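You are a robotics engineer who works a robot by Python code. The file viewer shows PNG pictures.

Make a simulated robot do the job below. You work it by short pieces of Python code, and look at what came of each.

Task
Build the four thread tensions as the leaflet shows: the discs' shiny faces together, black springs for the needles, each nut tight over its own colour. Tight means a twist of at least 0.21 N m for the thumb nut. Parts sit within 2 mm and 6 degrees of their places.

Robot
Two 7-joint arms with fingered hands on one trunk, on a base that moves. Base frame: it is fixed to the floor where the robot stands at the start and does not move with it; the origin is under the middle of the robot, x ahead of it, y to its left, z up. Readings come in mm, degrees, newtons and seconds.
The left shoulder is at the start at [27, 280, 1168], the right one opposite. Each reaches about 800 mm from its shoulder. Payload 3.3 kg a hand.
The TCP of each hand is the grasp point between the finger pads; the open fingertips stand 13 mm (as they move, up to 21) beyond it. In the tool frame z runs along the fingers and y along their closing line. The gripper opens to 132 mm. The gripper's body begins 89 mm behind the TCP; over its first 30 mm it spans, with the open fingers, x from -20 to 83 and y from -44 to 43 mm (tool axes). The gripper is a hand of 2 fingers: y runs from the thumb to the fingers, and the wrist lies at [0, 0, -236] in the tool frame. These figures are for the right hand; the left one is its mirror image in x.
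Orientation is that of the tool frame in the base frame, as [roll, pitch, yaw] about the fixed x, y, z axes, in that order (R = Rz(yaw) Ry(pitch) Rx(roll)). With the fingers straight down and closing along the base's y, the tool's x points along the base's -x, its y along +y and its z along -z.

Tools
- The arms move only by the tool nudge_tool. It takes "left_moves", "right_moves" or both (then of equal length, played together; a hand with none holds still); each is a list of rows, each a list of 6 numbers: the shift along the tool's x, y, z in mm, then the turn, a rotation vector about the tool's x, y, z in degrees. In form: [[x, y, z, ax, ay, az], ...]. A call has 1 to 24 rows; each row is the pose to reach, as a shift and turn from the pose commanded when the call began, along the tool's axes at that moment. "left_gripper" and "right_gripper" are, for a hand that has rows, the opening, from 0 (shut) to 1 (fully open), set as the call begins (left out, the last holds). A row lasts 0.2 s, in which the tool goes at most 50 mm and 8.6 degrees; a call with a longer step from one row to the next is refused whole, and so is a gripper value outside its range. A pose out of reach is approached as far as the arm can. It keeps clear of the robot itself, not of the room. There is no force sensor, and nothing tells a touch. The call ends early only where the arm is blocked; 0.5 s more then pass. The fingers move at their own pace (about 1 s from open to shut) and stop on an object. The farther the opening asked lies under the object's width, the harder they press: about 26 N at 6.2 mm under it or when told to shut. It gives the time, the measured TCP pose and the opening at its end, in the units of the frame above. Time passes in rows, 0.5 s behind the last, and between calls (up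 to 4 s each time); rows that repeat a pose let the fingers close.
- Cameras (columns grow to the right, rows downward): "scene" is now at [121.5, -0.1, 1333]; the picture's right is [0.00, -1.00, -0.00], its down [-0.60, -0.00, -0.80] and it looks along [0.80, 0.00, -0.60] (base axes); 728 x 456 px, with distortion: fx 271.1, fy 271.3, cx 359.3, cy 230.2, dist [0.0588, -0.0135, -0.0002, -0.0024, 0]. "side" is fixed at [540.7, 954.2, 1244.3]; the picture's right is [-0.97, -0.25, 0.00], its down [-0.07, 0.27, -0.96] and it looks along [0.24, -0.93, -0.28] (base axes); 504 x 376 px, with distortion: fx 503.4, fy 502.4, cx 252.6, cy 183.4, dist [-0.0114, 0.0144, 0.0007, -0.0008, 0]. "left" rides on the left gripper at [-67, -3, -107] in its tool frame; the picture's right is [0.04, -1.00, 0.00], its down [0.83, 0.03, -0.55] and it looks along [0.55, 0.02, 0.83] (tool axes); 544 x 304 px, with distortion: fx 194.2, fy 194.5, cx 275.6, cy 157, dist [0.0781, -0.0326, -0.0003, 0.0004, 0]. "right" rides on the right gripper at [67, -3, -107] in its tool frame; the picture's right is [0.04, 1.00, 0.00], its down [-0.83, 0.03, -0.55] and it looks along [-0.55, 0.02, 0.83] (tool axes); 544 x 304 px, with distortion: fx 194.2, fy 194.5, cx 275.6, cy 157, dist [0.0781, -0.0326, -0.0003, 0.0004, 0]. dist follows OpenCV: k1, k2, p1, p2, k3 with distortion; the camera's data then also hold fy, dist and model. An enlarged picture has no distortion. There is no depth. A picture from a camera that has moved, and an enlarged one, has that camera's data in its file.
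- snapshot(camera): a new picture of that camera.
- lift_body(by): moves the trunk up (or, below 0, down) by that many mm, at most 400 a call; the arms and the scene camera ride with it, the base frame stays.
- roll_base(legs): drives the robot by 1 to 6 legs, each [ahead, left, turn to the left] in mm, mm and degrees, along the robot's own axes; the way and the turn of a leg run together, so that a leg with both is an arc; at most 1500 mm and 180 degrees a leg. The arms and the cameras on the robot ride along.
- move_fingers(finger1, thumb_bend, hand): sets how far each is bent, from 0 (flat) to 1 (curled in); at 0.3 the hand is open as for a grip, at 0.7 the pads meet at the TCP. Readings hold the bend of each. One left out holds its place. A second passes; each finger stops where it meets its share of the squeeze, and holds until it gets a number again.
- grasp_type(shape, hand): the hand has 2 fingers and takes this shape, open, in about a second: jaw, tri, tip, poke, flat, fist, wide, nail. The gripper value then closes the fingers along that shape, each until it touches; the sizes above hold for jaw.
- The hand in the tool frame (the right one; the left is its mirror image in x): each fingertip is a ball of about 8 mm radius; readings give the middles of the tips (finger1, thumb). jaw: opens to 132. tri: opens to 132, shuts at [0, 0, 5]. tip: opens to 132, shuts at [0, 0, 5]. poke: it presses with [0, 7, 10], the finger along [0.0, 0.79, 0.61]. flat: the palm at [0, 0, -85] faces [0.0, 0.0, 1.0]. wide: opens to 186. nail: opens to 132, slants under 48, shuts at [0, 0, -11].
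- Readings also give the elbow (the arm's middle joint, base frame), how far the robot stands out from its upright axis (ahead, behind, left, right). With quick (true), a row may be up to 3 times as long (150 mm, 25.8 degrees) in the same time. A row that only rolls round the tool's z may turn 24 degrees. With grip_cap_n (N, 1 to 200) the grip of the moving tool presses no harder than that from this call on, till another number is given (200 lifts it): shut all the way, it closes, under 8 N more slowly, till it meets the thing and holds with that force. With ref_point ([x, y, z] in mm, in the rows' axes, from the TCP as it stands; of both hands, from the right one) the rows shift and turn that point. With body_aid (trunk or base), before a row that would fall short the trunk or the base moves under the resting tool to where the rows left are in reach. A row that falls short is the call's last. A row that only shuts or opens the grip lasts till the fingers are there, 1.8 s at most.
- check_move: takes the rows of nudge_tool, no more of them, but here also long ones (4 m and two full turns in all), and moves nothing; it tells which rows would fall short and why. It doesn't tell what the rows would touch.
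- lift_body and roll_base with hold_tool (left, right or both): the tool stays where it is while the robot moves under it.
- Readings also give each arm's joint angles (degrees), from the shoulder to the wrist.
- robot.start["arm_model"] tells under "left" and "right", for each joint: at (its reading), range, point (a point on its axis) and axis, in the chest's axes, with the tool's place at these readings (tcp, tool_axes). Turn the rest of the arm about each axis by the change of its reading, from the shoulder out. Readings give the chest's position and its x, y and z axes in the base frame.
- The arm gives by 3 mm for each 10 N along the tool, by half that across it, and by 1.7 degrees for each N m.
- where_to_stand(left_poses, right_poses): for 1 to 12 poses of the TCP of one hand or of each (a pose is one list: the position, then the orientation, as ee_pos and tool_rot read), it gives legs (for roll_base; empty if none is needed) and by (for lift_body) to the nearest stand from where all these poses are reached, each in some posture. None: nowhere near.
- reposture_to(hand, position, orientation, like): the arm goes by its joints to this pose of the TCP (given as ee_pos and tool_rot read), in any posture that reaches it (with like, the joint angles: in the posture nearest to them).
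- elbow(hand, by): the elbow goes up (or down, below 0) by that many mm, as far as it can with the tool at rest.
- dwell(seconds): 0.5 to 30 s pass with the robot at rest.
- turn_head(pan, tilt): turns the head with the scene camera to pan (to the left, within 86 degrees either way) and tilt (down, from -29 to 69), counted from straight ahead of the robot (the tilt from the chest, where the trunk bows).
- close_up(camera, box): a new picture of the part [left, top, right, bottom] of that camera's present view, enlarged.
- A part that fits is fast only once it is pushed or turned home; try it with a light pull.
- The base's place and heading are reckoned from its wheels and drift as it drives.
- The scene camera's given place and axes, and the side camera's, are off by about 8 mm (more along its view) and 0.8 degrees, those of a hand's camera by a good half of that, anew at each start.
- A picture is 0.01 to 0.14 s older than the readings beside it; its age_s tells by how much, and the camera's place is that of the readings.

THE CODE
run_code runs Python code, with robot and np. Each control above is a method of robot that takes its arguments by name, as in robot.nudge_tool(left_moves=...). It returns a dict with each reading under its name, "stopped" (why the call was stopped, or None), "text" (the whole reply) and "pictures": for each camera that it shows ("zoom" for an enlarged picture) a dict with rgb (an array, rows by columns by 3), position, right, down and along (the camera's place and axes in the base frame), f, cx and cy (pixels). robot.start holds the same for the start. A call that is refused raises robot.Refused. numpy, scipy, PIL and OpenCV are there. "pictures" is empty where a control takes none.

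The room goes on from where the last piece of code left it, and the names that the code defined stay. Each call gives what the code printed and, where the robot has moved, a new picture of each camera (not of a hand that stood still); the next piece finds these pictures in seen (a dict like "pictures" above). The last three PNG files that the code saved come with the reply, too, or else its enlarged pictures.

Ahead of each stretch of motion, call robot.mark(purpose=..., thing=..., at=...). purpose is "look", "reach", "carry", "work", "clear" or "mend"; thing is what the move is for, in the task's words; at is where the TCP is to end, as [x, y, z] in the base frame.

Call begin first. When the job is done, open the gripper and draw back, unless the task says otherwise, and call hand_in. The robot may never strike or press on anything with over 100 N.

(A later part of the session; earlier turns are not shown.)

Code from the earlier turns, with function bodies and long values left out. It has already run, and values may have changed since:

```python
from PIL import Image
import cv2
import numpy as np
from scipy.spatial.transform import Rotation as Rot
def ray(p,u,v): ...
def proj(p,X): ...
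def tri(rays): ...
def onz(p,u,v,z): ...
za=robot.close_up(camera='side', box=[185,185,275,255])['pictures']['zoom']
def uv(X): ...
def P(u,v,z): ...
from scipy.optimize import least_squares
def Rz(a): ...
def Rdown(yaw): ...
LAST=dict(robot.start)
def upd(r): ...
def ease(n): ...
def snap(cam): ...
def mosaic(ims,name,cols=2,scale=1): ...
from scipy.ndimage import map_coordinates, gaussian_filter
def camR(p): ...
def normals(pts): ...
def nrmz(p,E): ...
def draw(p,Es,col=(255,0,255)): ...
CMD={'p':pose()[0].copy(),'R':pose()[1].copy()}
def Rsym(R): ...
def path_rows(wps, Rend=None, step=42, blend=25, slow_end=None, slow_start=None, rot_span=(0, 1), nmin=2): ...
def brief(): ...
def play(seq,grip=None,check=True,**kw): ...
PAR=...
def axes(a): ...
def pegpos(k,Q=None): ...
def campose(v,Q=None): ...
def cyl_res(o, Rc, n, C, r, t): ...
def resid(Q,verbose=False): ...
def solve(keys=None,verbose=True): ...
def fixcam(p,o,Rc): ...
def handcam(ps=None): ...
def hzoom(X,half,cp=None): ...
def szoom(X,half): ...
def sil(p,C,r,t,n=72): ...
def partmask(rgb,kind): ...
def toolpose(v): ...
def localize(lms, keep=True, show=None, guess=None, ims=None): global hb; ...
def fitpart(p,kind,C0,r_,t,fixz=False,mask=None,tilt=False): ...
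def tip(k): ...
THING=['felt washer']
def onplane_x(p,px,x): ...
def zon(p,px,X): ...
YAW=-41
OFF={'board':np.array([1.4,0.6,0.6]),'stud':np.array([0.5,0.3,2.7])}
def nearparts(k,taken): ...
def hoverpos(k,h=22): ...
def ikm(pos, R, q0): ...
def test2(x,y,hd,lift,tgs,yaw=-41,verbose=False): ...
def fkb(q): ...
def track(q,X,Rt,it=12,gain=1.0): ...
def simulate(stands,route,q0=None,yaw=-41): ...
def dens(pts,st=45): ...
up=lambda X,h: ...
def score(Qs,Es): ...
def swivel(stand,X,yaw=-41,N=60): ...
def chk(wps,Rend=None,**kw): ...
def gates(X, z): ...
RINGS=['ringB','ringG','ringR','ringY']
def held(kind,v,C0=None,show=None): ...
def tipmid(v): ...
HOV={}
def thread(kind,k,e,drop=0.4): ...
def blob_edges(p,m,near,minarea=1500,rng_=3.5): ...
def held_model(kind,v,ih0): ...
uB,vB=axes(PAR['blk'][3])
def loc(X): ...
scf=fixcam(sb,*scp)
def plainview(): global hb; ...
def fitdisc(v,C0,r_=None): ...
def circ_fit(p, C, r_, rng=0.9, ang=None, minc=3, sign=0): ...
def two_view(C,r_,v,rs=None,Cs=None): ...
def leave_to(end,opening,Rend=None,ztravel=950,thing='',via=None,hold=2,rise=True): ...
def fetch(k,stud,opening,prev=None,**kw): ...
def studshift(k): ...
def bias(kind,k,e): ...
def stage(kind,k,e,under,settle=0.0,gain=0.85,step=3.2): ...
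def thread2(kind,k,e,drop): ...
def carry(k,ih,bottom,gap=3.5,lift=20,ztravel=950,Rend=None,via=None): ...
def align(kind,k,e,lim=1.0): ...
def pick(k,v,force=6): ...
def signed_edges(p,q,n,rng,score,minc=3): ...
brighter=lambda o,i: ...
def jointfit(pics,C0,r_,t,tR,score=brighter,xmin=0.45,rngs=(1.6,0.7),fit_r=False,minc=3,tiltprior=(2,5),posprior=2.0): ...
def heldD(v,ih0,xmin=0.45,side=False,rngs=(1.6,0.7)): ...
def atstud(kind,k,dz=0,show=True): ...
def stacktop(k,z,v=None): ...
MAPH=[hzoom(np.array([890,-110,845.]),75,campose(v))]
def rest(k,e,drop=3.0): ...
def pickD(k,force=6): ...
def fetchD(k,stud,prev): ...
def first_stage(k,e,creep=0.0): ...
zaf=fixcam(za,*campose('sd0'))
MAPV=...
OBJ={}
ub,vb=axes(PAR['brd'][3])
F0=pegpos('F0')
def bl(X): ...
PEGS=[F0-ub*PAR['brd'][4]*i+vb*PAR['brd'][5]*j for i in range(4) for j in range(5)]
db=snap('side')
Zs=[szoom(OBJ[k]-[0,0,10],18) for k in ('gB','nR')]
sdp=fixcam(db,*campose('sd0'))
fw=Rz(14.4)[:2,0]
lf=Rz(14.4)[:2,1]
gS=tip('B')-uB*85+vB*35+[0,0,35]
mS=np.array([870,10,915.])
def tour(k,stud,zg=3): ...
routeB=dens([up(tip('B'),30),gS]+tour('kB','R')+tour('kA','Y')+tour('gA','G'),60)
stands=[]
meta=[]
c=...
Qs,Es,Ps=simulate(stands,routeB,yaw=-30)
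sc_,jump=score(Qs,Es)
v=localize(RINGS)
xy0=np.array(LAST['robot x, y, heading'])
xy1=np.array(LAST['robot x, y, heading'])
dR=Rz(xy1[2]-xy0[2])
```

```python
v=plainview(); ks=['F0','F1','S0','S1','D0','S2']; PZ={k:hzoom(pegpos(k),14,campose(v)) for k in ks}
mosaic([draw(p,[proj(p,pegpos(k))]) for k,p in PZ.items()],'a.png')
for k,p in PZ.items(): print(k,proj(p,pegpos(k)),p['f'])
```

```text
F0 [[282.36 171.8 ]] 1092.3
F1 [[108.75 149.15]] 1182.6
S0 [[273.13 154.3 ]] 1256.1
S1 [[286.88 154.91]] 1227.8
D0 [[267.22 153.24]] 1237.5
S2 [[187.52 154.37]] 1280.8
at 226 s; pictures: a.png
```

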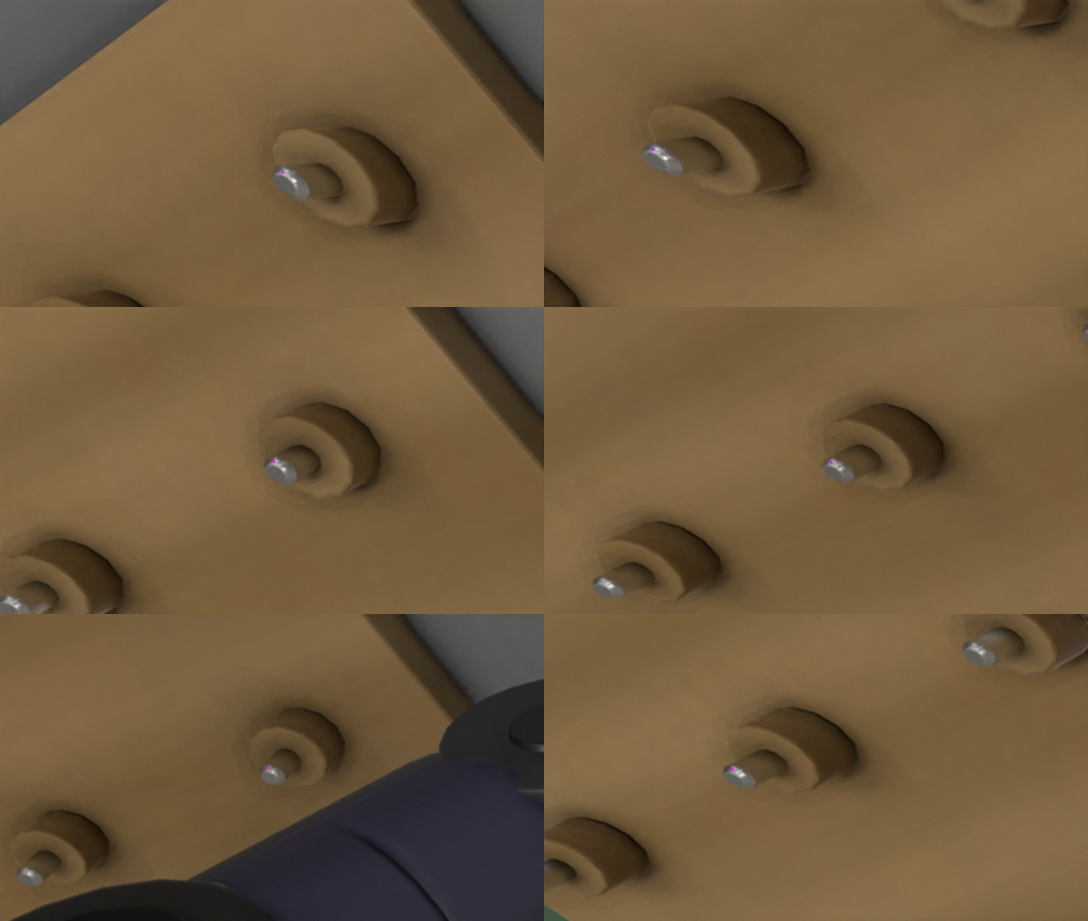

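```python
pk={'F0':(287,184),'F1':(113,160),'S0':(277,164),'S1':(292,165),'D0':(272,162),'S2':(193,164)}
def f(x):
    Q=dict(PAR); Q['v_'+v]=x; cp=campose(v,Q)
    return np.r_[np.concatenate([proj(fixcam(PZ[k],*cp),pegpos(k))[0]-pk[k] for k in ks])/1.2,x/[3,3,1.5,.1,.1,.3]]
s=least_squares(f,np.zeros(6)); PAR['v_'+v]=s.x; print(s.x,s.fun[:12]); tp,tR=toolpose(v); print(tp,Rot.from_matrix(tR).as_euler('xyz',degrees=True))
SET=np.array([0.5,0.2,2.3]); CMD['R']=Rdown(YAW); CMD['p']=tp-[0.4,-0.6,1.4]; CMD['p'][2]=952; print(CMD['p'])
LEFT=set(OBJ)
def clearance(k,yaw,opening,zg):
    # least gap between the fingers (ball and slanted link) and the other things on the board
    y=Rdown(yaw)[:,1]; c=OBJ[k]-[0,0,zg]; obs=[]
    for o in LEFT-{k}: obs.append((OBJ[o],14.3 if o[0]=='n' else 9.2,OBJ[o][2]))
    for p in PEGS: obs+=[(p,2.8,p[2]),(p,7.2,p[2]-6)]
    m=99
    for s in (-1,1):
        for t in np.linspace(0,1,6):
            q=c+s*y*(opening/2+8+15*t)+[0,0,20*t]
            for X,r_,z in obs: m=min(m,np.hypot(max(0,np.hypot(*(q-X)[:2])-r_),max(0,q[2]-z))-(9+2*t))
    return m
for k in ['gB','gA','kA','kB']: print(k,[(yw,round(clearance(k,yw,29,5))) for yw in range(-90,31,15)])
LEFT={'nY','nR','nG','nB'}
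for k in LEFT: print(k,[(yw,round(clearance(k,yw,40,4.5))) for yw in range(-90,91,15)])
LEFT=set(OBJ)
```

```text
[-1.46  0.31 -0.85 -0.01 -0.03 -0.07] [-0.24 -0.88  0.64  0.59  0.56  0.54 -0.36 -0.26 -0.52 -0.27 -0.25  0.18]
[864.74 136.81 952.55] [179.89   0.03 138.83]
[864.34 137.41 952.  ]
gB [(-90, -2), (-75, -3), (-60, 0), (-45, -2), (-30, -1), (-15, 3), (0, 8), (15, 10), (30, 6)]
gA [(-90, -3), (-75, 1), (-60, 7), (-45, 6), (-30, 1), (-15, -4), (0, -6), (15, -4), (30, 1)]
kA [(-90, 0), (-75, -2), (-60, 0), (-45, 3), (-30, -1), (-15, -2), (0, -1), (15, 3), (30, 7)]
kB [(-90, -3), (-75, -1), (-60, 3), (-45, 8), (-30, 12), (-15, 6), (0, 2), (15, 1), (30, 3)]
nG [(-90, -3), (-75, -7), (-60, -9), (-45, -4), (-30, 3), (-15, 10), (0, 6), (15, 4), (30, 4), (45, 1), (60, 0), (75, -1), (90, -3)]
nY [(-90, 5), (-75, -2), (-60, -7), (-45, -9), (-30, -6), (-15, 1), (0, -1), (15, 0), (30, 5), (45, 8), (60, 10), (75, 11), (90, 5)]
nB [(-90, 2), (-75, -3), (-60, -1), (-45, 4), (-30, 11), (-15, 15), (0, 8), (15, 1), (30, -3), (45, -3), (60, 0), (75, -1), (90, 2)]
nR [(-90, 15), (-75, 7), (-60, 0), (-45, -5), (-30, -6), (-15, -4), (0, -9), (15, -7), (30, -1), (45, 6), (60, 13), (75, 20), (90, 15)]
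at 226 s; pictures: none, as the robot has not moved
```

```python
YW={'gB':10,'gA':-55,'kA':30,'kB':-35,'nG':-12,'nB':-18,'nY':58,'nR':72}; ZG={'g':5.5,'k':5.5,'n':4.8}
def bpt(u_,v_,z): return np.r_[(F0+ub*u_+vb*v_)[:2],z]
OFF['board']=np.array([1.0,0.5,0.3])
def hoverobj(k,h=22): return OBJ[k]+[0,0,-ZG[k[0]]+5.0+h]-OFF['board']
def goto_obj(k,opening,hold=2,rise=True,ztravel=962):
    end=hoverobj(k); a=np.r_[CMD['p'][:2],ztravel]; w=[]; bls=[]
    if rise:
        w.append(a); bls.append(14)
        if (a-tip('B'))@uB>30: w.append(np.r_[tip('B')[:2]-uB[:2]*10,ztravel]); bls.append(30)
        w.append(np.r_[(tip('B')-uB*85+vB*22)[:2],ztravel-6]); bls.append(40)
    e=bl(end); w+=[bpt(min(25,e[0]+70),min(150,e[1]-35),915),end+[0,0,22],end]; bls+=[50,30]
    seq=[(CMD['p'].copy(),CMD['R'])]*hold+path_rows(w,Rdown(YW[k]),blend=bls,slow_start=(9,2),slow_end=(7,2),rot_span=(0.15,0.88),step=46)
    robot.mark(purpose='reach',thing=THING[0],at=[float(x) for x in end])
    return play(seq,grip=None if opening is None else opening/132)
goto_obj('gB',30,hold=0,rise=False)
v=plainview(); db=snap('side'); ph=hzoom(OBJ['gB']-[0,0,8],20,campose(v)); ps_=szoom(OBJ['gB']-[0,0,8],20)
mosaic([draw(ph,[sil(ph,OBJ['gB'],9,21,30),proj(ph,OBJ['gB'])]),draw(ps_,[sil(ps_,OBJ['gB'],9,21,30)])],'a.png',scale=1.4)
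```

```text
t 229.2 tcp [ 885.3 -179.   873.1] [179.9, -0.2, -170.3] meas-cmd [ 0.79 -1.38  0.38] w 30.3 tips [[0.6, 22.4, 5.8], [0.2, -23.3, 4.0]] q [90.2, 76.8, -121.6, 77.3, -58.7, 6.6, 6.9]
at 229 s; pictures: scene, right, side, a.png
```

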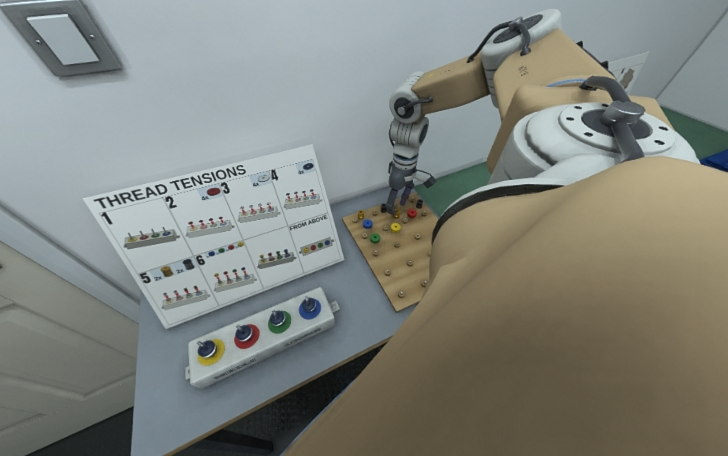

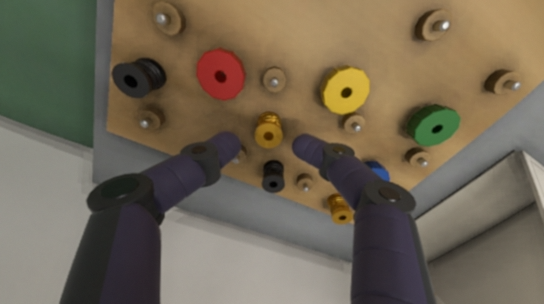

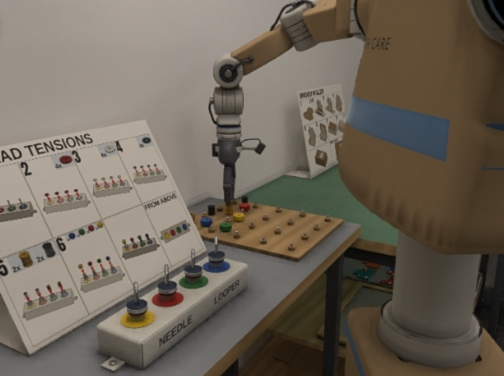

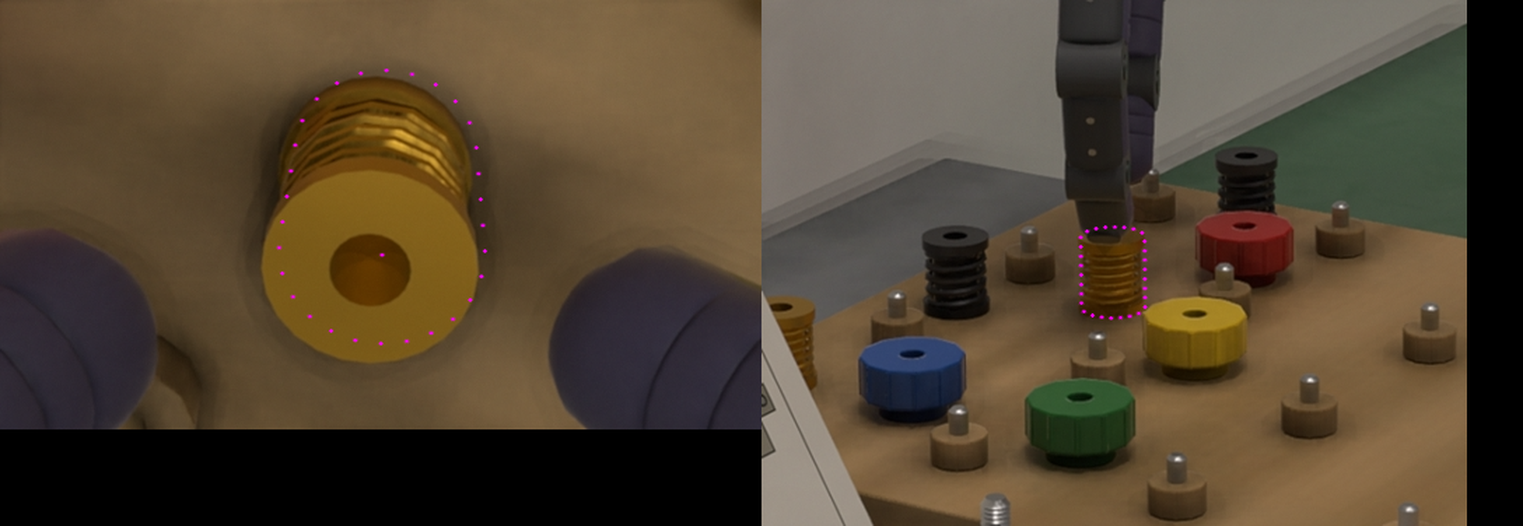

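```python
def pegij(i,j): return F0-ub*PAR['brd'][4]*i+vb*PAR['brd'][5]*j
ij=[(3,3),(3,4),(2,3),(1,3),(1,2),(0,2),(0,3),(1,4)]; PZ={k:hzoom(pegij(*k),9,campose(v)) for k in ij}
mosaic([draw(p,[proj(p,pegij(*k))]) for k,p in PZ.items()],'a.png',cols=2)
mosaic([hzoom(OBJ[k]-[0,0,3],19,campose(v)) for k in ('nY','nR','kB','nG')],'b.png')
```

```text
at 229 s; pictures: a.png, b.png
```

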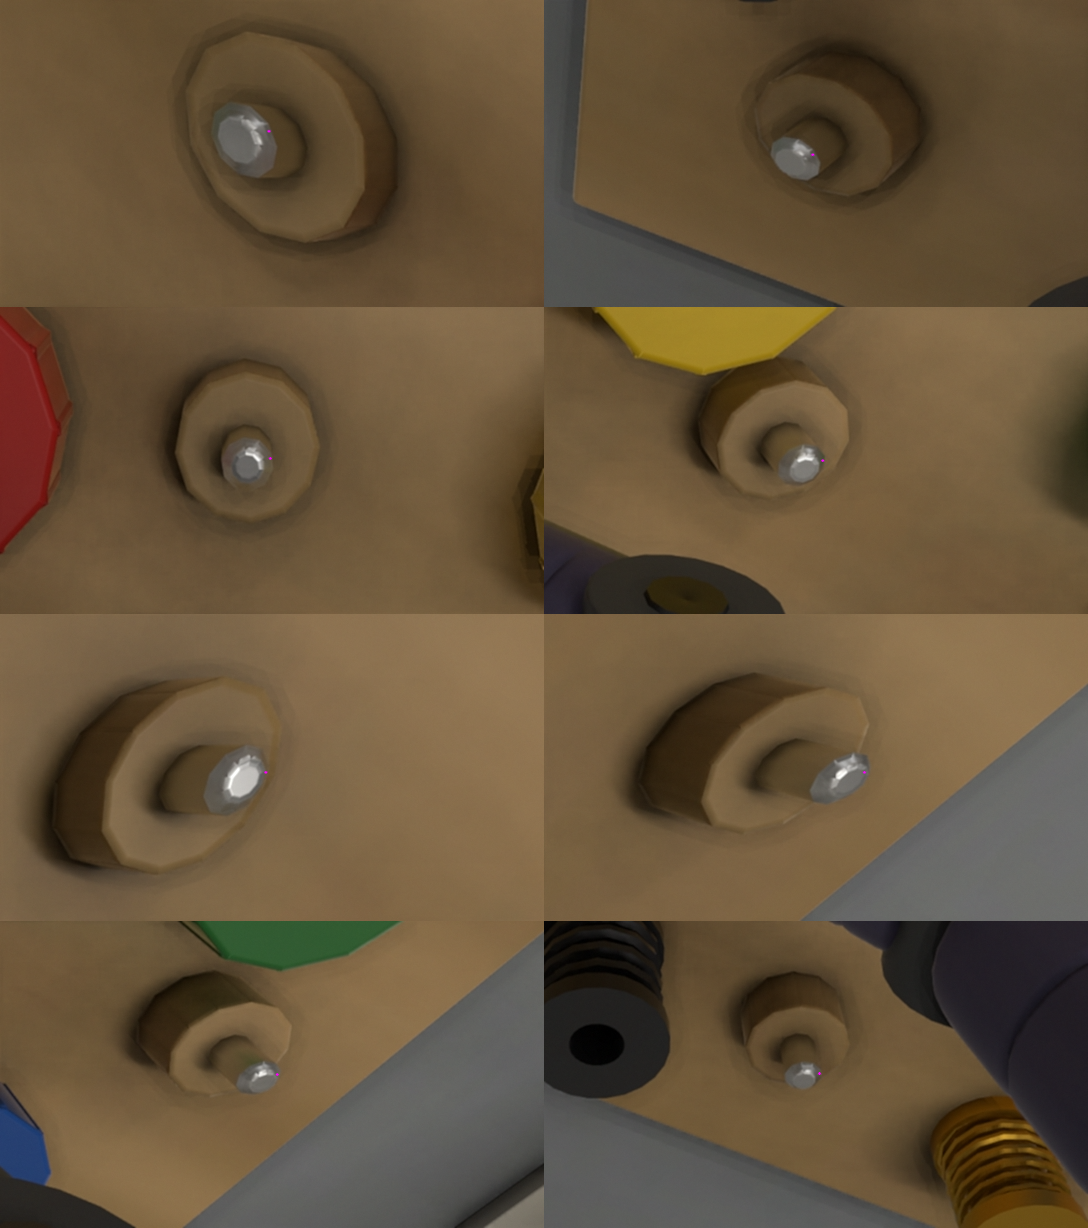

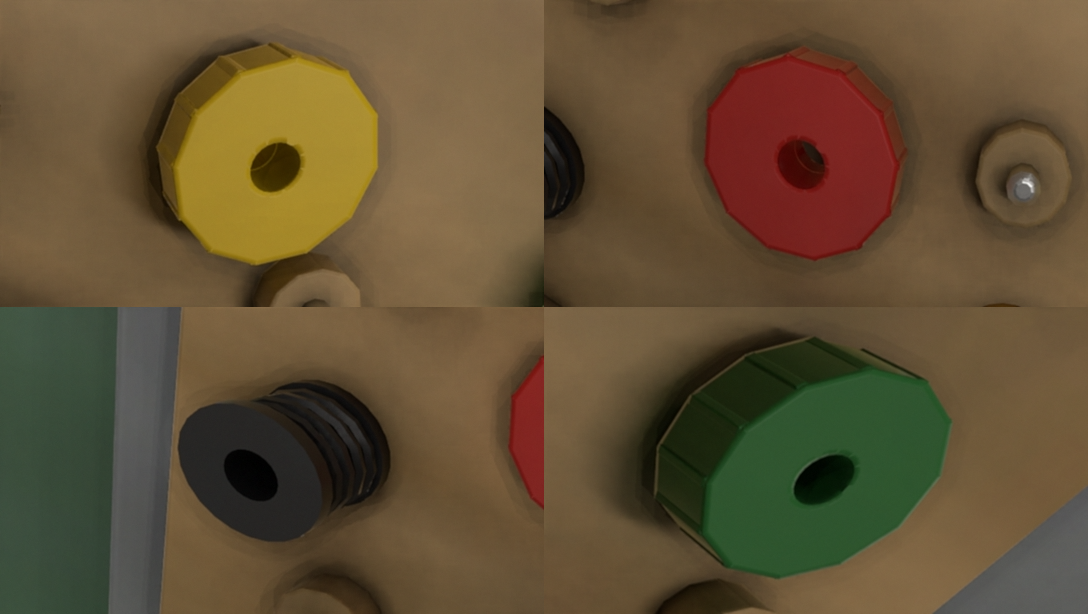

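```python
pk=dict(zip(ij,[(237,140),(248,160),(247,160),(260,160),(242,166),(302,164),(261,158),(258,158)]))
def f(x):
    Q=dict(PAR); Q['v_'+v]=x; cp=campose(v,Q)
    return np.r_[np.concatenate([proj(fixcam(PZ[k],*cp),pegij(*k))[0]-pk[k] for k in ij])/1.0,x/[3,3,2,.15,.15,.3]]
s=least_squares(f,np.zeros(6)); PAR['v_'+v]=s.x; print(s.x,s.fun[:16]); print('true - cmd',toolpose(v)[0]-CMD['p'])
def anyedge(o,i): return np.linalg.norm(o-i,axis=-1)
def arcfit(pics,C0,arcs,tR,rngs=(2.2,1.0,0.5),hide=None,free=(),tiltprior=(3,3),posprior=2.5,minc=2.5,tilt0=(0,0)):
    # arcs: (radius, depth under the top, 'all' | 'near' | 'far'); free: indices of arcs whose radius is fitted
    x=np.r_[C0,tilt0,np.zeros(len(arcs))]
    def frame(x): return x[:3],Rot.from_rotvec(tR@np.radians([x[3],x[4],0])).as_matrix()
    for rng in rngs:
        data=[]
        for ip,p in enumerate(pics):
            C,Rt=frame(x); to=p['position']-C; az=np.arctan2(to[1],to[0])
            for j,(r_,dz,part) in enumerate(arcs):
                an=az+np.radians({'all':np.arange(0,360,360/max(24,int(7*r_))),'near':np.arange(-75,76,5.),'far':np.arange(100,261,5.)}[part])
                c=np.stack([np.cos(an),np.sin(an),0*an],1); rr=r_+x[5+j]; W=lambda a:C+(a-[0,0,dz])@Rt.T
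                q=proj(p,W(rr*c)); t=proj(p,W(rr*c+0.01*np.cross([0,0,1],c)))-q; n=np.stack([t[:,1],-t[:,0]],1); n/=np.linalg.norm(n,axis=1)[:,None]
                E,ok=signed_edges(p,q,n,min(rng,0.45*r_)*p['f']/np.linalg.norm(to),anyedge,minc); nn=nrmz(p,E); d=nn@camR(p).T; d/=np.linalg.norm(d,axis=1)[:,None]
                for X,rad in (hide or []):
                    ok&=~((np.linalg.norm(np.cross(X-p['position'],d),axis=1)<rad)&(np.linalg.norm(X-p['position'])<np.linalg.norm(W(rr*c)-p['position'],axis=1)+6))
                data.append((ip,j,E[ok],nn[ok]))
        def f(x,raw=False):
            C,Rt=frame(x); rs=[cyl_res(C+Rt.T@(pics[ip]['position']-C),Rt.T@camR(pics[ip]),nn,C-[0,0,arcs[j][1]],arcs[j][0]+x[5+j],0.001) for ip,j,E,nn in data]
            if raw: return rs
            return np.r_[np.concatenate(rs)/0.12,x[3]/tiltprior[0],x[4]/tiltprior[1],(C-C0)/posprior,x[5:]/[1.0 if j in free else 0.003 for j in range(len(arcs))]]
        for fs in (4,1.2): x=least_squares(f,x,loss='cauchy',f_scale=fs).x
    rs=f(x,True); info=' '.join('%d/%d'%((np.abs(a)<.25).sum(),len(a)) for a in rs)+' rms %.2f'%np.concatenate([a[np.abs(a)<.25] for a in rs]).std()
    return x,info,[draw(p,[E[np.abs(a)<.25] for (i2,j,E,nn),a in zip(data,rs) if i2==ip]+[proj(p,x[:3])]) for ip,p in enumerate(pics)]
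tp,tR=toolpose(v); ims=[]
for k in ('gB','kB'):
    pics=[hzoom(OBJ[k]-[0,0,7],20,campose(v)),szoom(OBJ[k]-[0,0,8],20)]
    x,info,im=arcfit(pics[:1],OBJ[k],[(9.3,0,'all'),(3.5,0,'all'),(9.3,21,'near')],tR,free=(0,1,2),posprior=np.array([3,3,0.05]),tiltprior=(.1,.1)); print(k,x,x[:3]-OBJ[k],info); ims+=im
    x,info,im=arcfit(pics,x[:3],[(9.3+x[5],0,'all'),(3.5+x[6],0,'all'),(9.3+x[5],21,'near')],tR,rngs=(1,0.5),free=(0,1,2),tiltprior=(.1,.1)); print(k,x,x[:3]-OBJ[k],info); ims+=im[1:]
mosaic(ims,'a.png')
```

```text
[-1.11  2.1  -0.58 -0.02 -0.16 -0.05] [ 1.46 -0.14 -0.89  1.84 -0.36 -1.42 -1.37  0.15  0.24 -1.02  0.1   0.51 -0.7   1.05  1.15 -0.52]
true - cmd [-0.32  0.71 -0.21]
gB [ 885.91 -175.81  851.53   -0.03    1.35    0.22    0.08    0.05] [0.4 1.3 0. ] 65/65 24/24 27/31 rms 0.05
gB [ 885.89 -175.82  851.54   -0.06    1.1    -0.01   -0.01   -0.12] [0.38 1.3  0.01] 66/66 25/25 27/31 10/19 5/10 31/31 rms 0.08
kB [ 867.93 -257.95  851.67   -0.06   -0.      0.1     0.02    0.43] [0.39 1.23 0.01] 65/65 24/24 28/29 rms 0.05
kB [ 867.54 -257.25  852.79   -0.01   -0.     -0.08   -0.06    0.17] [0.01 1.93 1.12] 65/65 24/24 30/30 61/62 23/23 0/0 rms 0.07
at 229 s; pictures: a.png
```

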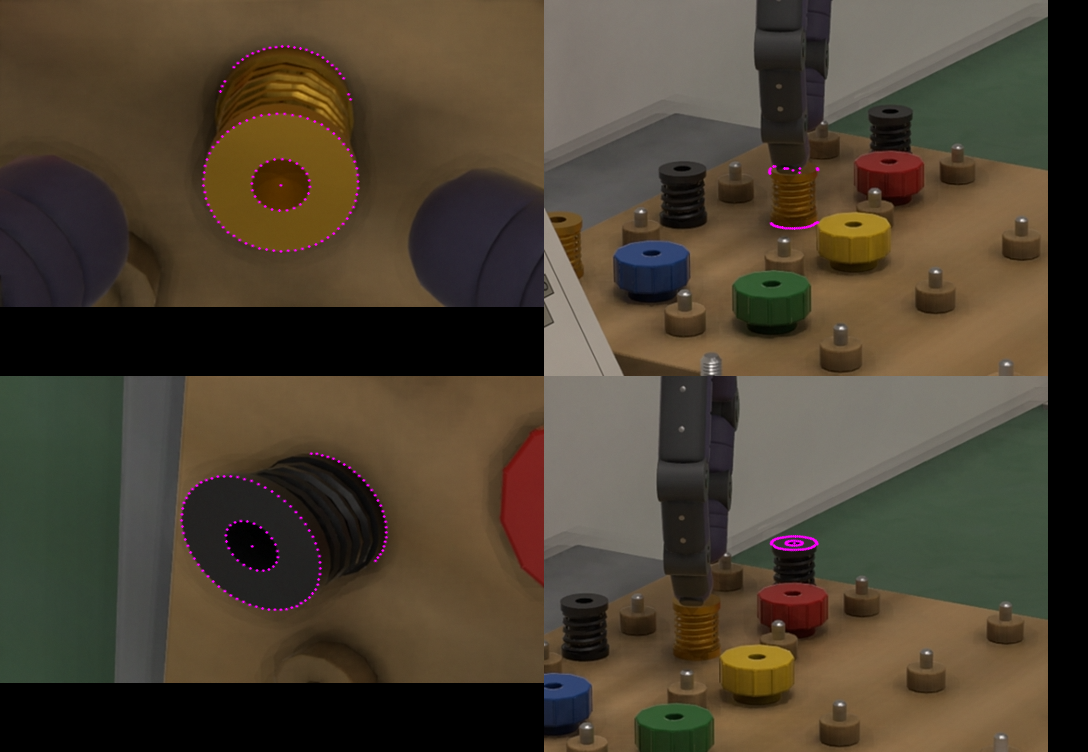

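```python
for k in ('gB','kB'):
    ph=hzoom(OBJ[k]-[0,0,7],20,campose(v)); ps_=szoom(OBJ[k]-[0,0,8],20)
    for H in (21,21.5,22,22.5):
        x,info,im=arcfit([ph],np.r_[OBJ[k][:2]+[0.3,1.4],830.6+H],[(9.3,0,'all'),(3.5,0,'all'),(9.3,H,'near')],tR,free=(0,1,2),posprior=np.array([3,3,0.003]),tiltprior=(.01,.01),rngs=(1.5,0.7,0.5)); print(k,H,x[:3],x[5:],info)
for k in ('nY','nR'):
    pics=[hzoom(OBJ[k]-[0,0,3],19,campose(v)),szoom(OBJ[k]-[0,0,5],20)]
    x,info,im=arcfit(pics,OBJ[k]+[0.3,1.3,0],[(14.0,0,'all'),(3.4,0,'all')],tR,free=(0,1),tiltprior=(.1,.1),rngs=(1.5,0.8)); print(k,x,x[:3]-OBJ[k],info)
ps_=szoom(OBJ['nG']-[0,0,5],20); C=OBJ['nG']+[0.3,1.3,0]
big=dict(ps_); big['rgb']=cv2.resize(ps_['rgb'][94:282,126:378],None,fx=4,fy=4,interpolation=cv2.INTER_CUBIC); big['f']*=4; big['cx']=(big['cx']-126)*4+1.5; big['cy']=(big['cy']-94)*4+1.5
Image.fromarray(draw(big,[sil(big,C,14.1,10,40),sil(big,C-[0,0,10],9,5.2,30)])).save('a.png')
```

```text
gB 21 [ 885.87 -175.82  851.6 ] [0.16 0.06 0.41] 65/65 24/24 21/31 rms 0.03
gB 21.5 [ 885.6  -175.85  852.1 ] [0.12 0.04 0.16] 65/65 24/24 26/31 rms 0.05
gB 22 [ 885.34 -175.89  852.6 ] [ 0.08  0.03 -0.05] 65/65 24/24 31/31 rms 0.05
gB 22.5 [ 885.09 -175.93  853.1 ] [ 0.04  0.01 -0.25] 65/65 24/24 30/31 rms 0.04
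kB 21 [ 867.95 -257.99  851.6 ] [0.11 0.02 0.45] 65/65 24/24 28/29 rms 0.05
kB 21.5 [ 867.78 -257.68  852.1 ] [0.07 0.   0.17] 65/65 24/24 30/30 rms 0.03
kB 22 [ 867.59 -257.39  852.6 ] [ 0.03 -0.01 -0.08] 65/65 24/24 30/30 rms 0.04
kB 22.5 [ 867.4  -257.08  853.1 ] [-0.01 -0.03 -0.38] 65/65 24/24 29/31 rms 0.06
nY [ 849.4  -133.87  846.51    0.78   -0.23   -0.39   -0.12] [-0.04  1.07  0.75] 86/97 24/24 95/98 20/24 rms 0.10
nR [ 855.79 -210.4   846.75    0.57   -0.03   -0.59   -0.09] [0.12 1.43 1.05] 74/96 24/24 73/96 23/24 rms 0.11
at 229 s; pictures: a.png
```

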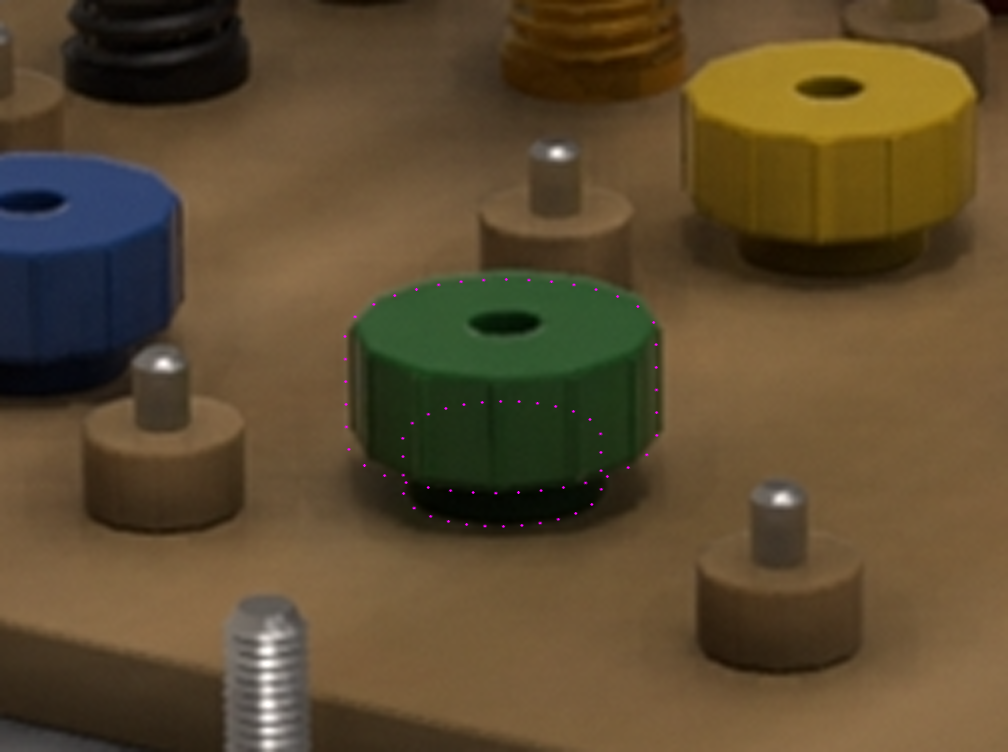

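```python
for k in OBJ: OBJ[k]=np.r_[OBJ[k][:2]+[0.2,1.4],852.4 if k[0]!='n' else 846.5]
ARC={'s':[(9.38,0,'all'),(3.52,0,'all'),(9.38,21.8,'near')],'n':[(13.65,0,'all'),(3.3,0,'all')]}; HT={'s':21.8,'n':15.8}
def heldO(kind,v,ih0,side=False,rngs=(2.2,1.0,0.5),tiltprior=(2,3),tilt0=(0,0),arcs=None):
    tp,tR=toolpose(v); C0=tp+tR@ih0; mid=C0-[0,0,7 if kind=='s' else 3]
    pics=[hzoom(mid,20,campose(v))]+([szoom(mid,20)] if side else [])
    hide=[]
    for t in LAST['right_fingertips']:
        t=np.array(t); s=np.sign(t[1]); hide+=[(tp+tR@(t+a*np.array([0,s*15,-20])),9.3+2.5*a) for a in (0,0.3,0.6,1.0)]
    x,info,ims=arcfit(pics,C0,arcs or ARC[kind],tR,rngs=rngs,hide=hide,tiltprior=tiltprior,tilt0=tilt0)
    Rt=Rot.from_rotvec(tR@np.radians([x[3],x[4],0])).as_matrix(); HOV['bot']=x[:3]-Rt[:,2]*HT[kind]
    print('top in tool',tR.T@(x[:3]-tp),'tilt',x[3:5],info); return x[:3],x[3:5],ims
GOAL={'s':np.array([-0.3,0,-1.0]),'n':np.array([-0.3,0,0.3])}
def pickO(k,force,v=None):
    kind='n' if k[0]=='n' else 's'; G=GOAL[kind]; v=v or plainview(); tp,tR=toolpose(v)
    C,tl,ims=heldO(kind,v,CMD['R'].T@(OBJ[k]-CMD['p']-OFF['board']),rngs=(3.5,2,1,0.5),tiltprior=(.3,.3)); d=CMD['R']@(tR.T@(C-tp)-G)
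    if not(np.hypot(d[0],d[1])<4 and 17<-d[2]<27): mosaic(ims,'a.png'); raise RuntimeError('look')
    d[:2]*=0.7; a=CMD['p']+[d[0],d[1],0]
    robot.mark(purpose='reach',thing=THING[0],at=[float(x) for x in CMD['p']+d])
    play([(a+[0,0,d[2]*s],CMD['R']) for s in (0.2,0.5,0.78,0.95,1)])
    for _ in range(2):
        v=plainview(); tp,tR=toolpose(v); C,tl,ims=heldO(kind,v,G,rngs=(3,1.5,0.6),tiltprior=(.3,.3)); et=tR.T@(C-tp)-G
        if abs(et[0])<0.8 and abs(et[1])<1.6 and abs(et[2])<1.3: break
        play([(CMD['p']+0.8*CMD['R']@et,CMD['R'])]*2)
    play([(CMD['p'],CMD['R'])],grip=0,grip_cap_n=force); LEFT.discard(k)
    v=plainview(); tp,tR=toolpose(v); C,tl,ims=heldO(kind,v,G); HOV['ih']=tR.T@(C-tp); HOV['ib']=tR.T@(HOV['bot']-tp); HOV['tl']=tl
    return HOV['ih'],tl,ims
OFF['board']=np.array([0.0,0.7,0.0])
ih,tl,ims=pickO('gB',6,v); print(HOV['ib']); mosaic(ims+[szoom(OBJ['gB'],25)],'a.png')
```

```text
top in tool [-1.39  0.77 21.25] tilt [  1.29 -16.45] 43/58 15/17 13/26 rms 0.12
t 230.5 tcp [ 884.3 -177.4  851. ] [179.8, -0.2, -170.3] meas-cmd [-0.87 -0.45  0.52] w 30.3 tips [[0.6, 22.4, 5.8], [0.2, -23.3, 4.0]] q [85.4, 74.5, -122.1, 74.8, -53.8, 7.8, 7.8]
top in tool [-0.76 -0.14 -0.5 ] tilt [  0.3  -14.73] 43/62 4/17 19/26 rms 0.10
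t 232.0 tcp [ 884.5 -177.4  851.2] [179.8, -0.2, -170.3] meas-cmd [-0.67 -0.45  0.72] w 15.3 tips [[-0.1, 14.1, 4.9], [0.0, -15.1, 3.7]] q [85.5, 74.5, -122.1, 74.8, -53.8, 7.8, 7.8]
top in tool [-0.95 -0.85 -2.03] tilt [-0.73 -0.  ] 53/53 24/24 19/30 rms 0.06
[-1.03 -0.65 19.77]
at 232 s; pictures: scene, right, side, a.png
```

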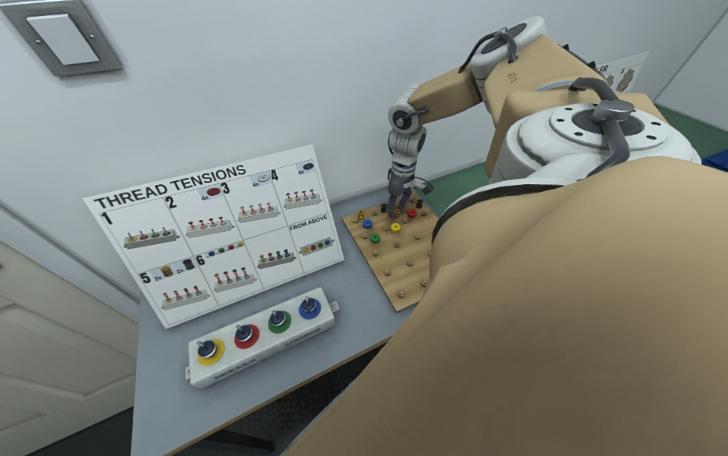

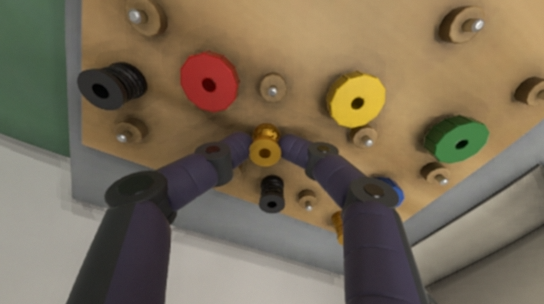

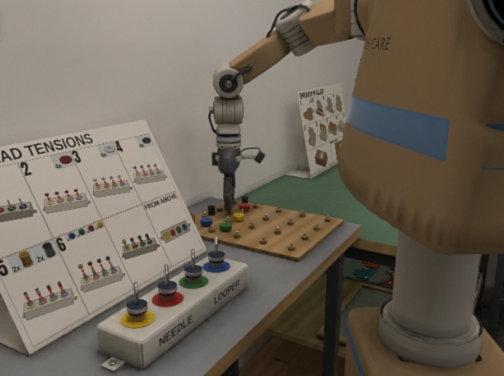

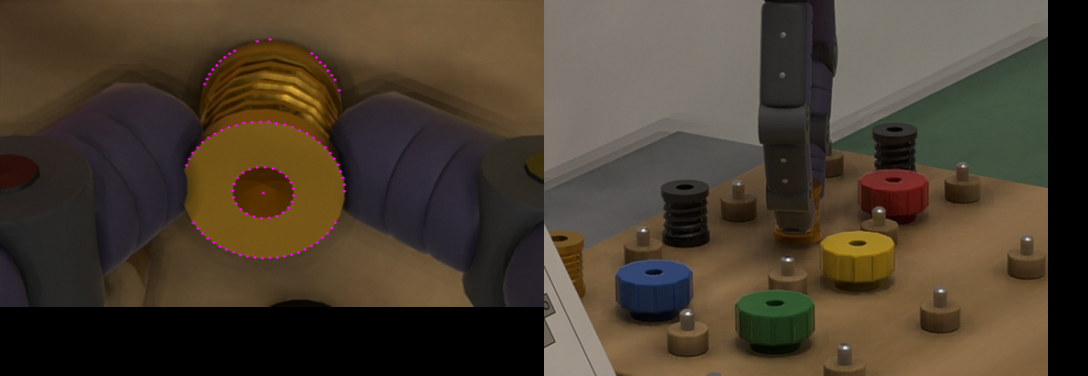

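```python
def coarse(p,C0,arcs,span=4.0):
    im=gaussian_filter(p['rgb'].astype(float),(1.5,1.5,0)); gy,gx=np.gradient(im,axis=(0,1)); an=np.linspace(0,2*np.pi,48,endpoint=False); c=np.stack([np.cos(an),np.sin(an),0*an],1)
    Q=[];N=[]
    for r_,dz,part in arcs:
        if dz==0: q=proj(p,C0+r_*c); Q.append(q); N.append(normals(q))
    Q=np.concatenate(Q);N=np.concatenate(N); pm=p['f']/np.linalg.norm(C0-p['position']); g=np.arange(-span*pm,span*pm+1,1.5); best=(-1,0,0)
    DX,DY=np.meshgrid(g,g); X=Q[None,:,0]+DX.ravel()[:,None]; Y=Q[None,:,1]+DY.ravel()[:,None]; H,W=im.shape[:2]
    xi=np.clip(np.round(X).astype(int),0,W-1); yi=np.clip(np.round(Y).astype(int),0,H-1)
    S=np.minimum(np.linalg.norm(gx[yi,xi]*N[None,:,0:1]+gy[yi,xi]*N[None,:,1:2],axis=-1),4.0).mean(1); k=S.argmax()
    c0=proj(p,C0)[0]+[DX.ravel()[k],DY.ravel()[k]]; return onz(p,*c0,C0[2])
def arcfit(pics,C0,arcs,tR,rngs=(1.0,0.5),hide=None,free=(),tiltprior=(3,3),posprior=2.5,minc=2.5,tilt0=(0,0)):
    x=np.r_[C0,tilt0,np.zeros(len(arcs))]
    def frame(x): return x[:3],Rot.from_rotvec(tR@np.radians([x[3],x[4],0])).as_matrix()
    for rng in rngs:
        data=[]
        for ip,p in enumerate(pics):
            C,Rt=frame(x); to=p['position']-C; az=np.arctan2(to[1],to[0])
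            for j,(r_,dz,part) in enumerate(arcs):
                an=az+np.radians({'all':np.arange(0,360,360/max(24,int(7*r_))),'near':np.arange(-75,76,5.),'far':np.arange(100,261,5.)}[part])
                c=np.stack([np.cos(an),np.sin(an),0*an],1); rr=r_+x[5+j]; W=lambda a:C+(a-[0,0,dz])@Rt.T
                q=proj(p,W(rr*c)); t=proj(p,W(rr*c+0.01*np.cross([0,0,1],c)))-q; n=np.stack([t[:,1],-t[:,0]],1); n/=np.linalg.norm(n,axis=1)[:,None]
                E,ok=signed_edges(p,q,n,min(rng,0.3*r_)*p['f']/np.linalg.norm(to),anyedge,minc); nn=nrmz(p,E); d=nn@camR(p).T; d/=np.linalg.norm(d,axis=1)[:,None]
                for X,rad in (hide or []):
                    ok&=~((np.linalg.norm(np.cross(X-p['position'],d),axis=1)<rad)&(np.linalg.norm(X-p['position'])<np.linalg.norm(W(rr*c)-p['position'],axis=1)+6))
                data.append((ip,j,E[ok],nn[ok]))
        def f(x,raw=False,fs=1):
            C,Rt=frame(x); rs=[cyl_res(C+Rt.T@(pics[ip]['position']-C),Rt.T@camR(pics[ip]),nn,C-[0,0,arcs[j][1]],arcs[j][0]+x[5+j],0.001) for ip,j,E,nn in data]
            if raw: return rs
            a=np.concatenate(rs)/0.12; a=np.sign(a)*fs*np.sqrt(np.log1p((a/fs)**2))
            return np.r_[a,(x[3]-tilt0[0])/tiltprior[0],(x[4]-tilt0[1])/tiltprior[1],(C-C0)/posprior,x[5:]/[1.0 if j in free else 0.003 for j in range(len(arcs))]]
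        for fs in (3,1.2): x=least_squares(lambda x:f(x,fs=fs),x,x_scale='jac').x
    rs=f(x,True); info=' '.join('%d/%d'%((np.abs(a)<.25).sum(),len(a)) for a in rs)+' rms %.2f'%np.concatenate([a[np.abs(a)<.25] for a in rs]).std()
    return x,info,[draw(p,[E[np.abs(a)<.25] for (i2,j,E,nn),a in zip(data,rs) if i2==ip]+[proj(p,x[:3])]) for ip,p in enumerate(pics)]
def heldO(kind,v,ih0,side=False,rngs=(0.9,0.7,0.5),tiltprior=(2,3),tilt0=(0,0),arcs=None,span=3.5):
    tp,tR=toolpose(v); C0=tp+tR@ih0; mid=C0-[0,0,7 if kind=='s' else 3]; arcs=arcs or ARC[kind]
    pics=[hzoom(mid,20,campose(v))]+([szoom(mid,20)] if side else []); C0=coarse(pics[0],C0,arcs,span); hide=[]
    for t in LAST['right_fingertips']:
        t=np.array(t); s=np.sign(t[1]); hide+=[(tp+tR@(t+a*np.array([0,s*15,-20])),9.3+2.5*a) for a in (0,0.3,0.6,1.0)]
    x,info,ims=arcfit(pics[:1],C0,arcs,tR,rngs=rngs,hide=hide,tiltprior=tiltprior,tilt0=tilt0)
    if side: x,info,ims=arcfit(pics,x[:3],arcs,tR,rngs=(0.9,0.5),hide=hide,tiltprior=tiltprior,tilt0=x[3:5])
    Rt=Rot.from_rotvec(tR@np.radians([x[3],x[4],0])).as_matrix(); HOV['bot']=x[:3]-Rt[:,2]*HT[kind]
    print('top in tool',tR.T@(x[:3]-tp),'tilt',x[3:5],info); return x[:3],x[3:5],ims
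def pickO(k,force,v=None):
    kind='n' if k[0]=='n' else 's'; G=GOAL[kind]; v=v or plainview(); tp,tR=toolpose(v)
    C,tl,ims=heldO(kind,v,CMD['R'].T@(OBJ[k]-CMD['p']-OFF['board']),tiltprior=(.3,.3),span=4.5); d=CMD['R']@(tR.T@(C-tp)-G)
    if not(np.hypot(d[0],d[1])<4 and 17<-d[2]<27): mosaic(ims,'a.png'); raise RuntimeError('look')
    d[:2]*=0.7; a=CMD['p']+[d[0],d[1],0]
    robot.mark(purpose='reach',thing=THING[0],at=[float(x) for x in CMD['p']+d])
    play([(a+[0,0,d[2]*s],CMD['R']) for s in (0.2,0.5,0.78,0.95,1)])
    for _ in range(2):
        v=plainview(); tp,tR=toolpose(v); C,tl,ims=heldO(kind,v,G,tiltprior=(.3,.3)); et=tR.T@(C-tp)-G
        if abs(et[0])<0.8 and abs(et[1])<1.6 and abs(et[2])<1.3: break
        play([(CMD['p']+0.8*CMD['R']@et,CMD['R'])]*2)
    play([(CMD['p'],CMD['R'])],grip=0,grip_cap_n=force); LEFT.discard(k)
    v=plainview(); tp,tR=toolpose(v); C,tl,ims=heldO(kind,v,G); HOV['ih']=tR.T@(C-tp); HOV['ib']=tR.T@(HOV['bot']-tp); HOV['tl']=tl
    return HOV['ih'],tl,ims
def carryO(k,Rend,gap=4,rot_span=(0.1,0.88)):
    ib=HOV['ib']; end=tip(k)+[0,0,gap]-Rend@np.array([ib[0],0.5*ib[1],ib[2]])-SET; zt=end[2]+16
    a=CMD['p']+[0,0,42]; e=bl(a); w=[a,bpt(min(25,e[0]+70),min(150,e[1]-35),925),np.r_[(tip('B')-uB*85+vB*22)[:2],zt-6]]; bls=[20,50,40]
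    if k!='B': w.append(np.r_[tip('B')[:2]-uB[:2]*20,zt]); bls.append(30)
    robot.mark(purpose='carry',thing=THING[0],at=[float(x) for x in end])
    return play(path_rows(w+[np.r_[end[:2],zt],end],Rend,blend=bls+[16],slow_start=(7,6),slow_end=(5,6),rot_span=rot_span,step=46))
def atstudO(kind,k,side=True,dz=0,show=True,arcs=None):
    v=localize(RINGS); C,tl,ims=heldO(kind,v,HOV['ih'],side=side,tilt0=HOV['tl'],arcs=arcs); tp,tR=toolpose(v); HOV['ih']=tR.T@(C-tp); HOV['tl']=tl
    HOV['off']=tp-CMD['p']; HOV['v']=v; eb=HOV['bot']-tip(k); print('top - tip',C-tip(k),'bottom - tip',eb,'true - cmd',HOV['off'])
    if show: mosaic(ims if side else ims+[szoom(tip(k)+[0,0,dz],26)],'a.png',scale=0.9)
    return eb,C-tip(k),tl
carryO('B',Rdown(YAW)); eb,et,tl=atstudO('s','B')
```

```text
t 236.2 tcp [800.7 187.4 945.2] [-180.0, 0.1, 138.7] meas-cmd [ 1.5  -1.83  0.99] w 13.8 tips [[-0.1, 14.1, 4.9], [0.2, -14.8, 4.0]] q [100.3, 31.3, -115.4, 126.5, -68.6, -5.1, 147.8]
h105 corr [-0.99  1.51  0.72  0.03 -0.01  0.02] ringB:52/80 0.04 ringG:54/86 0.03 ringR:54/77 0.04
top in tool [-1.47 -0.04 -1.3 ] tilt [0.25 0.08] 50/50 24/24 21/26 39/39 24/24 31/31 rms 0.06
top - tip [ 0.53 -0.59 24.48] bottom - tip [ 0.44 -0.64  2.68] true - cmd [ 0.51 -0.31  1.72]
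at 236 s; pictures: scene, right, side, a.png
```

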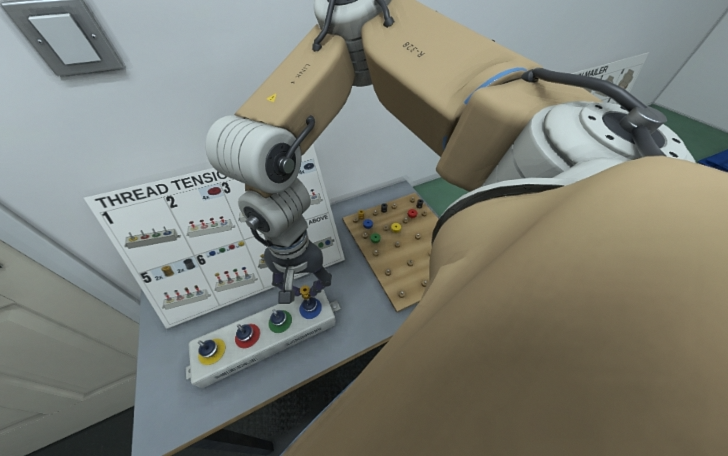

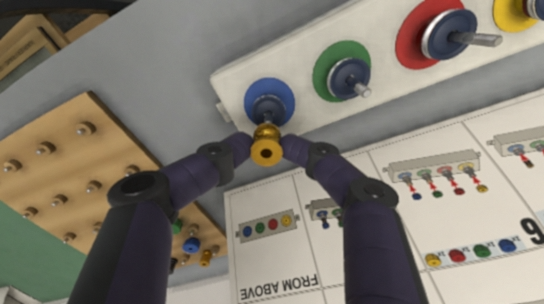

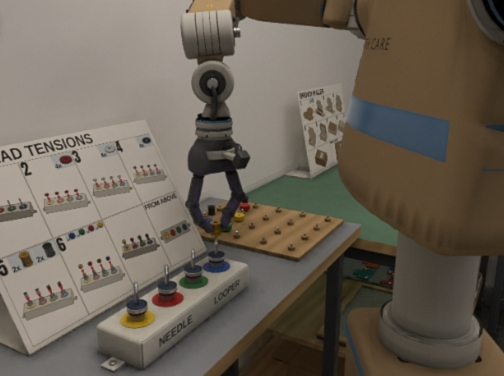

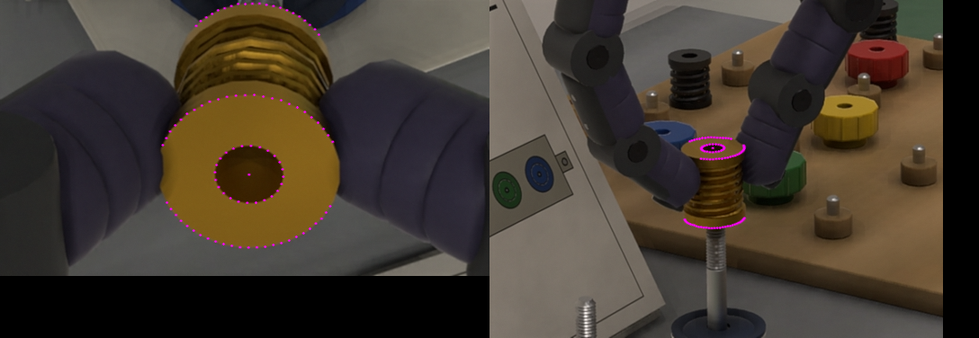

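```python
def stageO(kind,k,eb,under,settle=0.0,gain=0.6,step=3.5,**kw):
    es=eb-settle*(HOV['off']-SET); a=CMD['p']-gain*np.array([es[0],es[1],0]); D=eb[2]-under
    n=max(2,int(np.ceil((D-0.4)/step))); zs=np.r_[0.4,0.4+(D-0.4)*ease(n)]
    play([(a-[0,0,z],CMD['R']) for z in zs]); return atstudO(kind,k,**kw)
def threadS(k,eb):
    robot.mark(purpose='carry',thing=THING[0],at=[float(x) for x in CMD['p']+[0,0,-33-eb[2]]])
    for under,settle,gain in ((-6,0.5,0.85),(-18,0,0.55)):
        eb,et,tl=stageO('s',k,eb,under,settle,gain)
        assert abs(eb[2]-under)<1.7 and np.hypot(eb[0],eb[1])<1.2 and abs(tl).max()<4, 'stop and look'
    return stageO('s',k,(eb+et)/2*[1,1,0]+[0,0,eb[2]],-32.7,gain=0.55,step=4)
eb,et,tl=threadS('B',eb)
```

```text
t 237.3 tcp [800.4 188.5 936.6] [-180.0, 0.1, 138.8] meas-cmd [ 1.57 -1.05  1.07] w 13.8 tips [[-0.1, 14.1, 4.9], [0.2, -14.8, 4.0]] q [98.9, 31.0, -115.9, 125.6, -68.1, -6.4, 147.2]
h106 corr [-1.35  0.42  1.37  0.03 -0.01 -0.05] ringB:51/76 0.03 ringG:53/82 0.04 ringR:53/74 0.05
top in tool [-1.56 -0.   -1.16] tilt [0.25 0.1 ] 49/49 24/24 25/30 37/38 24/24 31/31 rms 0.06
top - tip [-0.04 -0.62 16.39] bottom - tip [-0.13 -0.67 -5.41] true - cmd [ 0.22 -0.63  2.44]
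t 238.6 tcp [799.2 187.8 923.1] [-180.0, 0.1, 138.7] meas-cmd [ 0.3  -2.12  0.16] w 13.8 tips [[-0.1, 14.1, 4.9], [0.2, -14.8, 4.0]] q [96.7, 30.5, -116.7, 124.0, -67.3, -8.4, 146.0]
h107 corr [-0.22  2.18  1.98  0.01 -0.    0.02] ringB:49/77 0.04 ringG:51/77 0.04 ringR:58/79 0.04
top in tool [-1.56 -0.05 -1.11] tilt [0.34 0.17] 49/49 24/24 31/31 38/38 24/24 31/31 rms 0.06
top - tip [-0.13  0.4   3.45] bottom - tip [ -0.27   0.35 -18.35] true - cmd [0.08 0.06 2.14]
t 240.0 tcp [800.8 187.8 910.1] [-180.0, 0.1, 138.7] meas-cmd [ 1.79 -1.91  1.51] w 13.8 tips [[-0.1, 14.1, 4.9], [0.2, -14.8, 4.0]] q [94.4, 30.2, -117.4, 122.3, -66.3, -10.5, 144.6]
h108 corr [-1.53  1.62  0.46 -0.    0.    0.01] ringB:55/87 0.04 ringG:51/75 0.04 ringR:57/72 0.03
top in tool [-1.4  -0.05 -1.41] tilt [0.3  0.04] 45/47 14/22 18/24 33/34 20/22 31/31 rms 0.07
top - tip [  0.03  -0.04 -10.76] bottom - tip [ -0.06  -0.12 -32.56] true - cmd [ 0.25 -0.28  1.97]
at 240 s; pictures: scene, right, side, a.png
```

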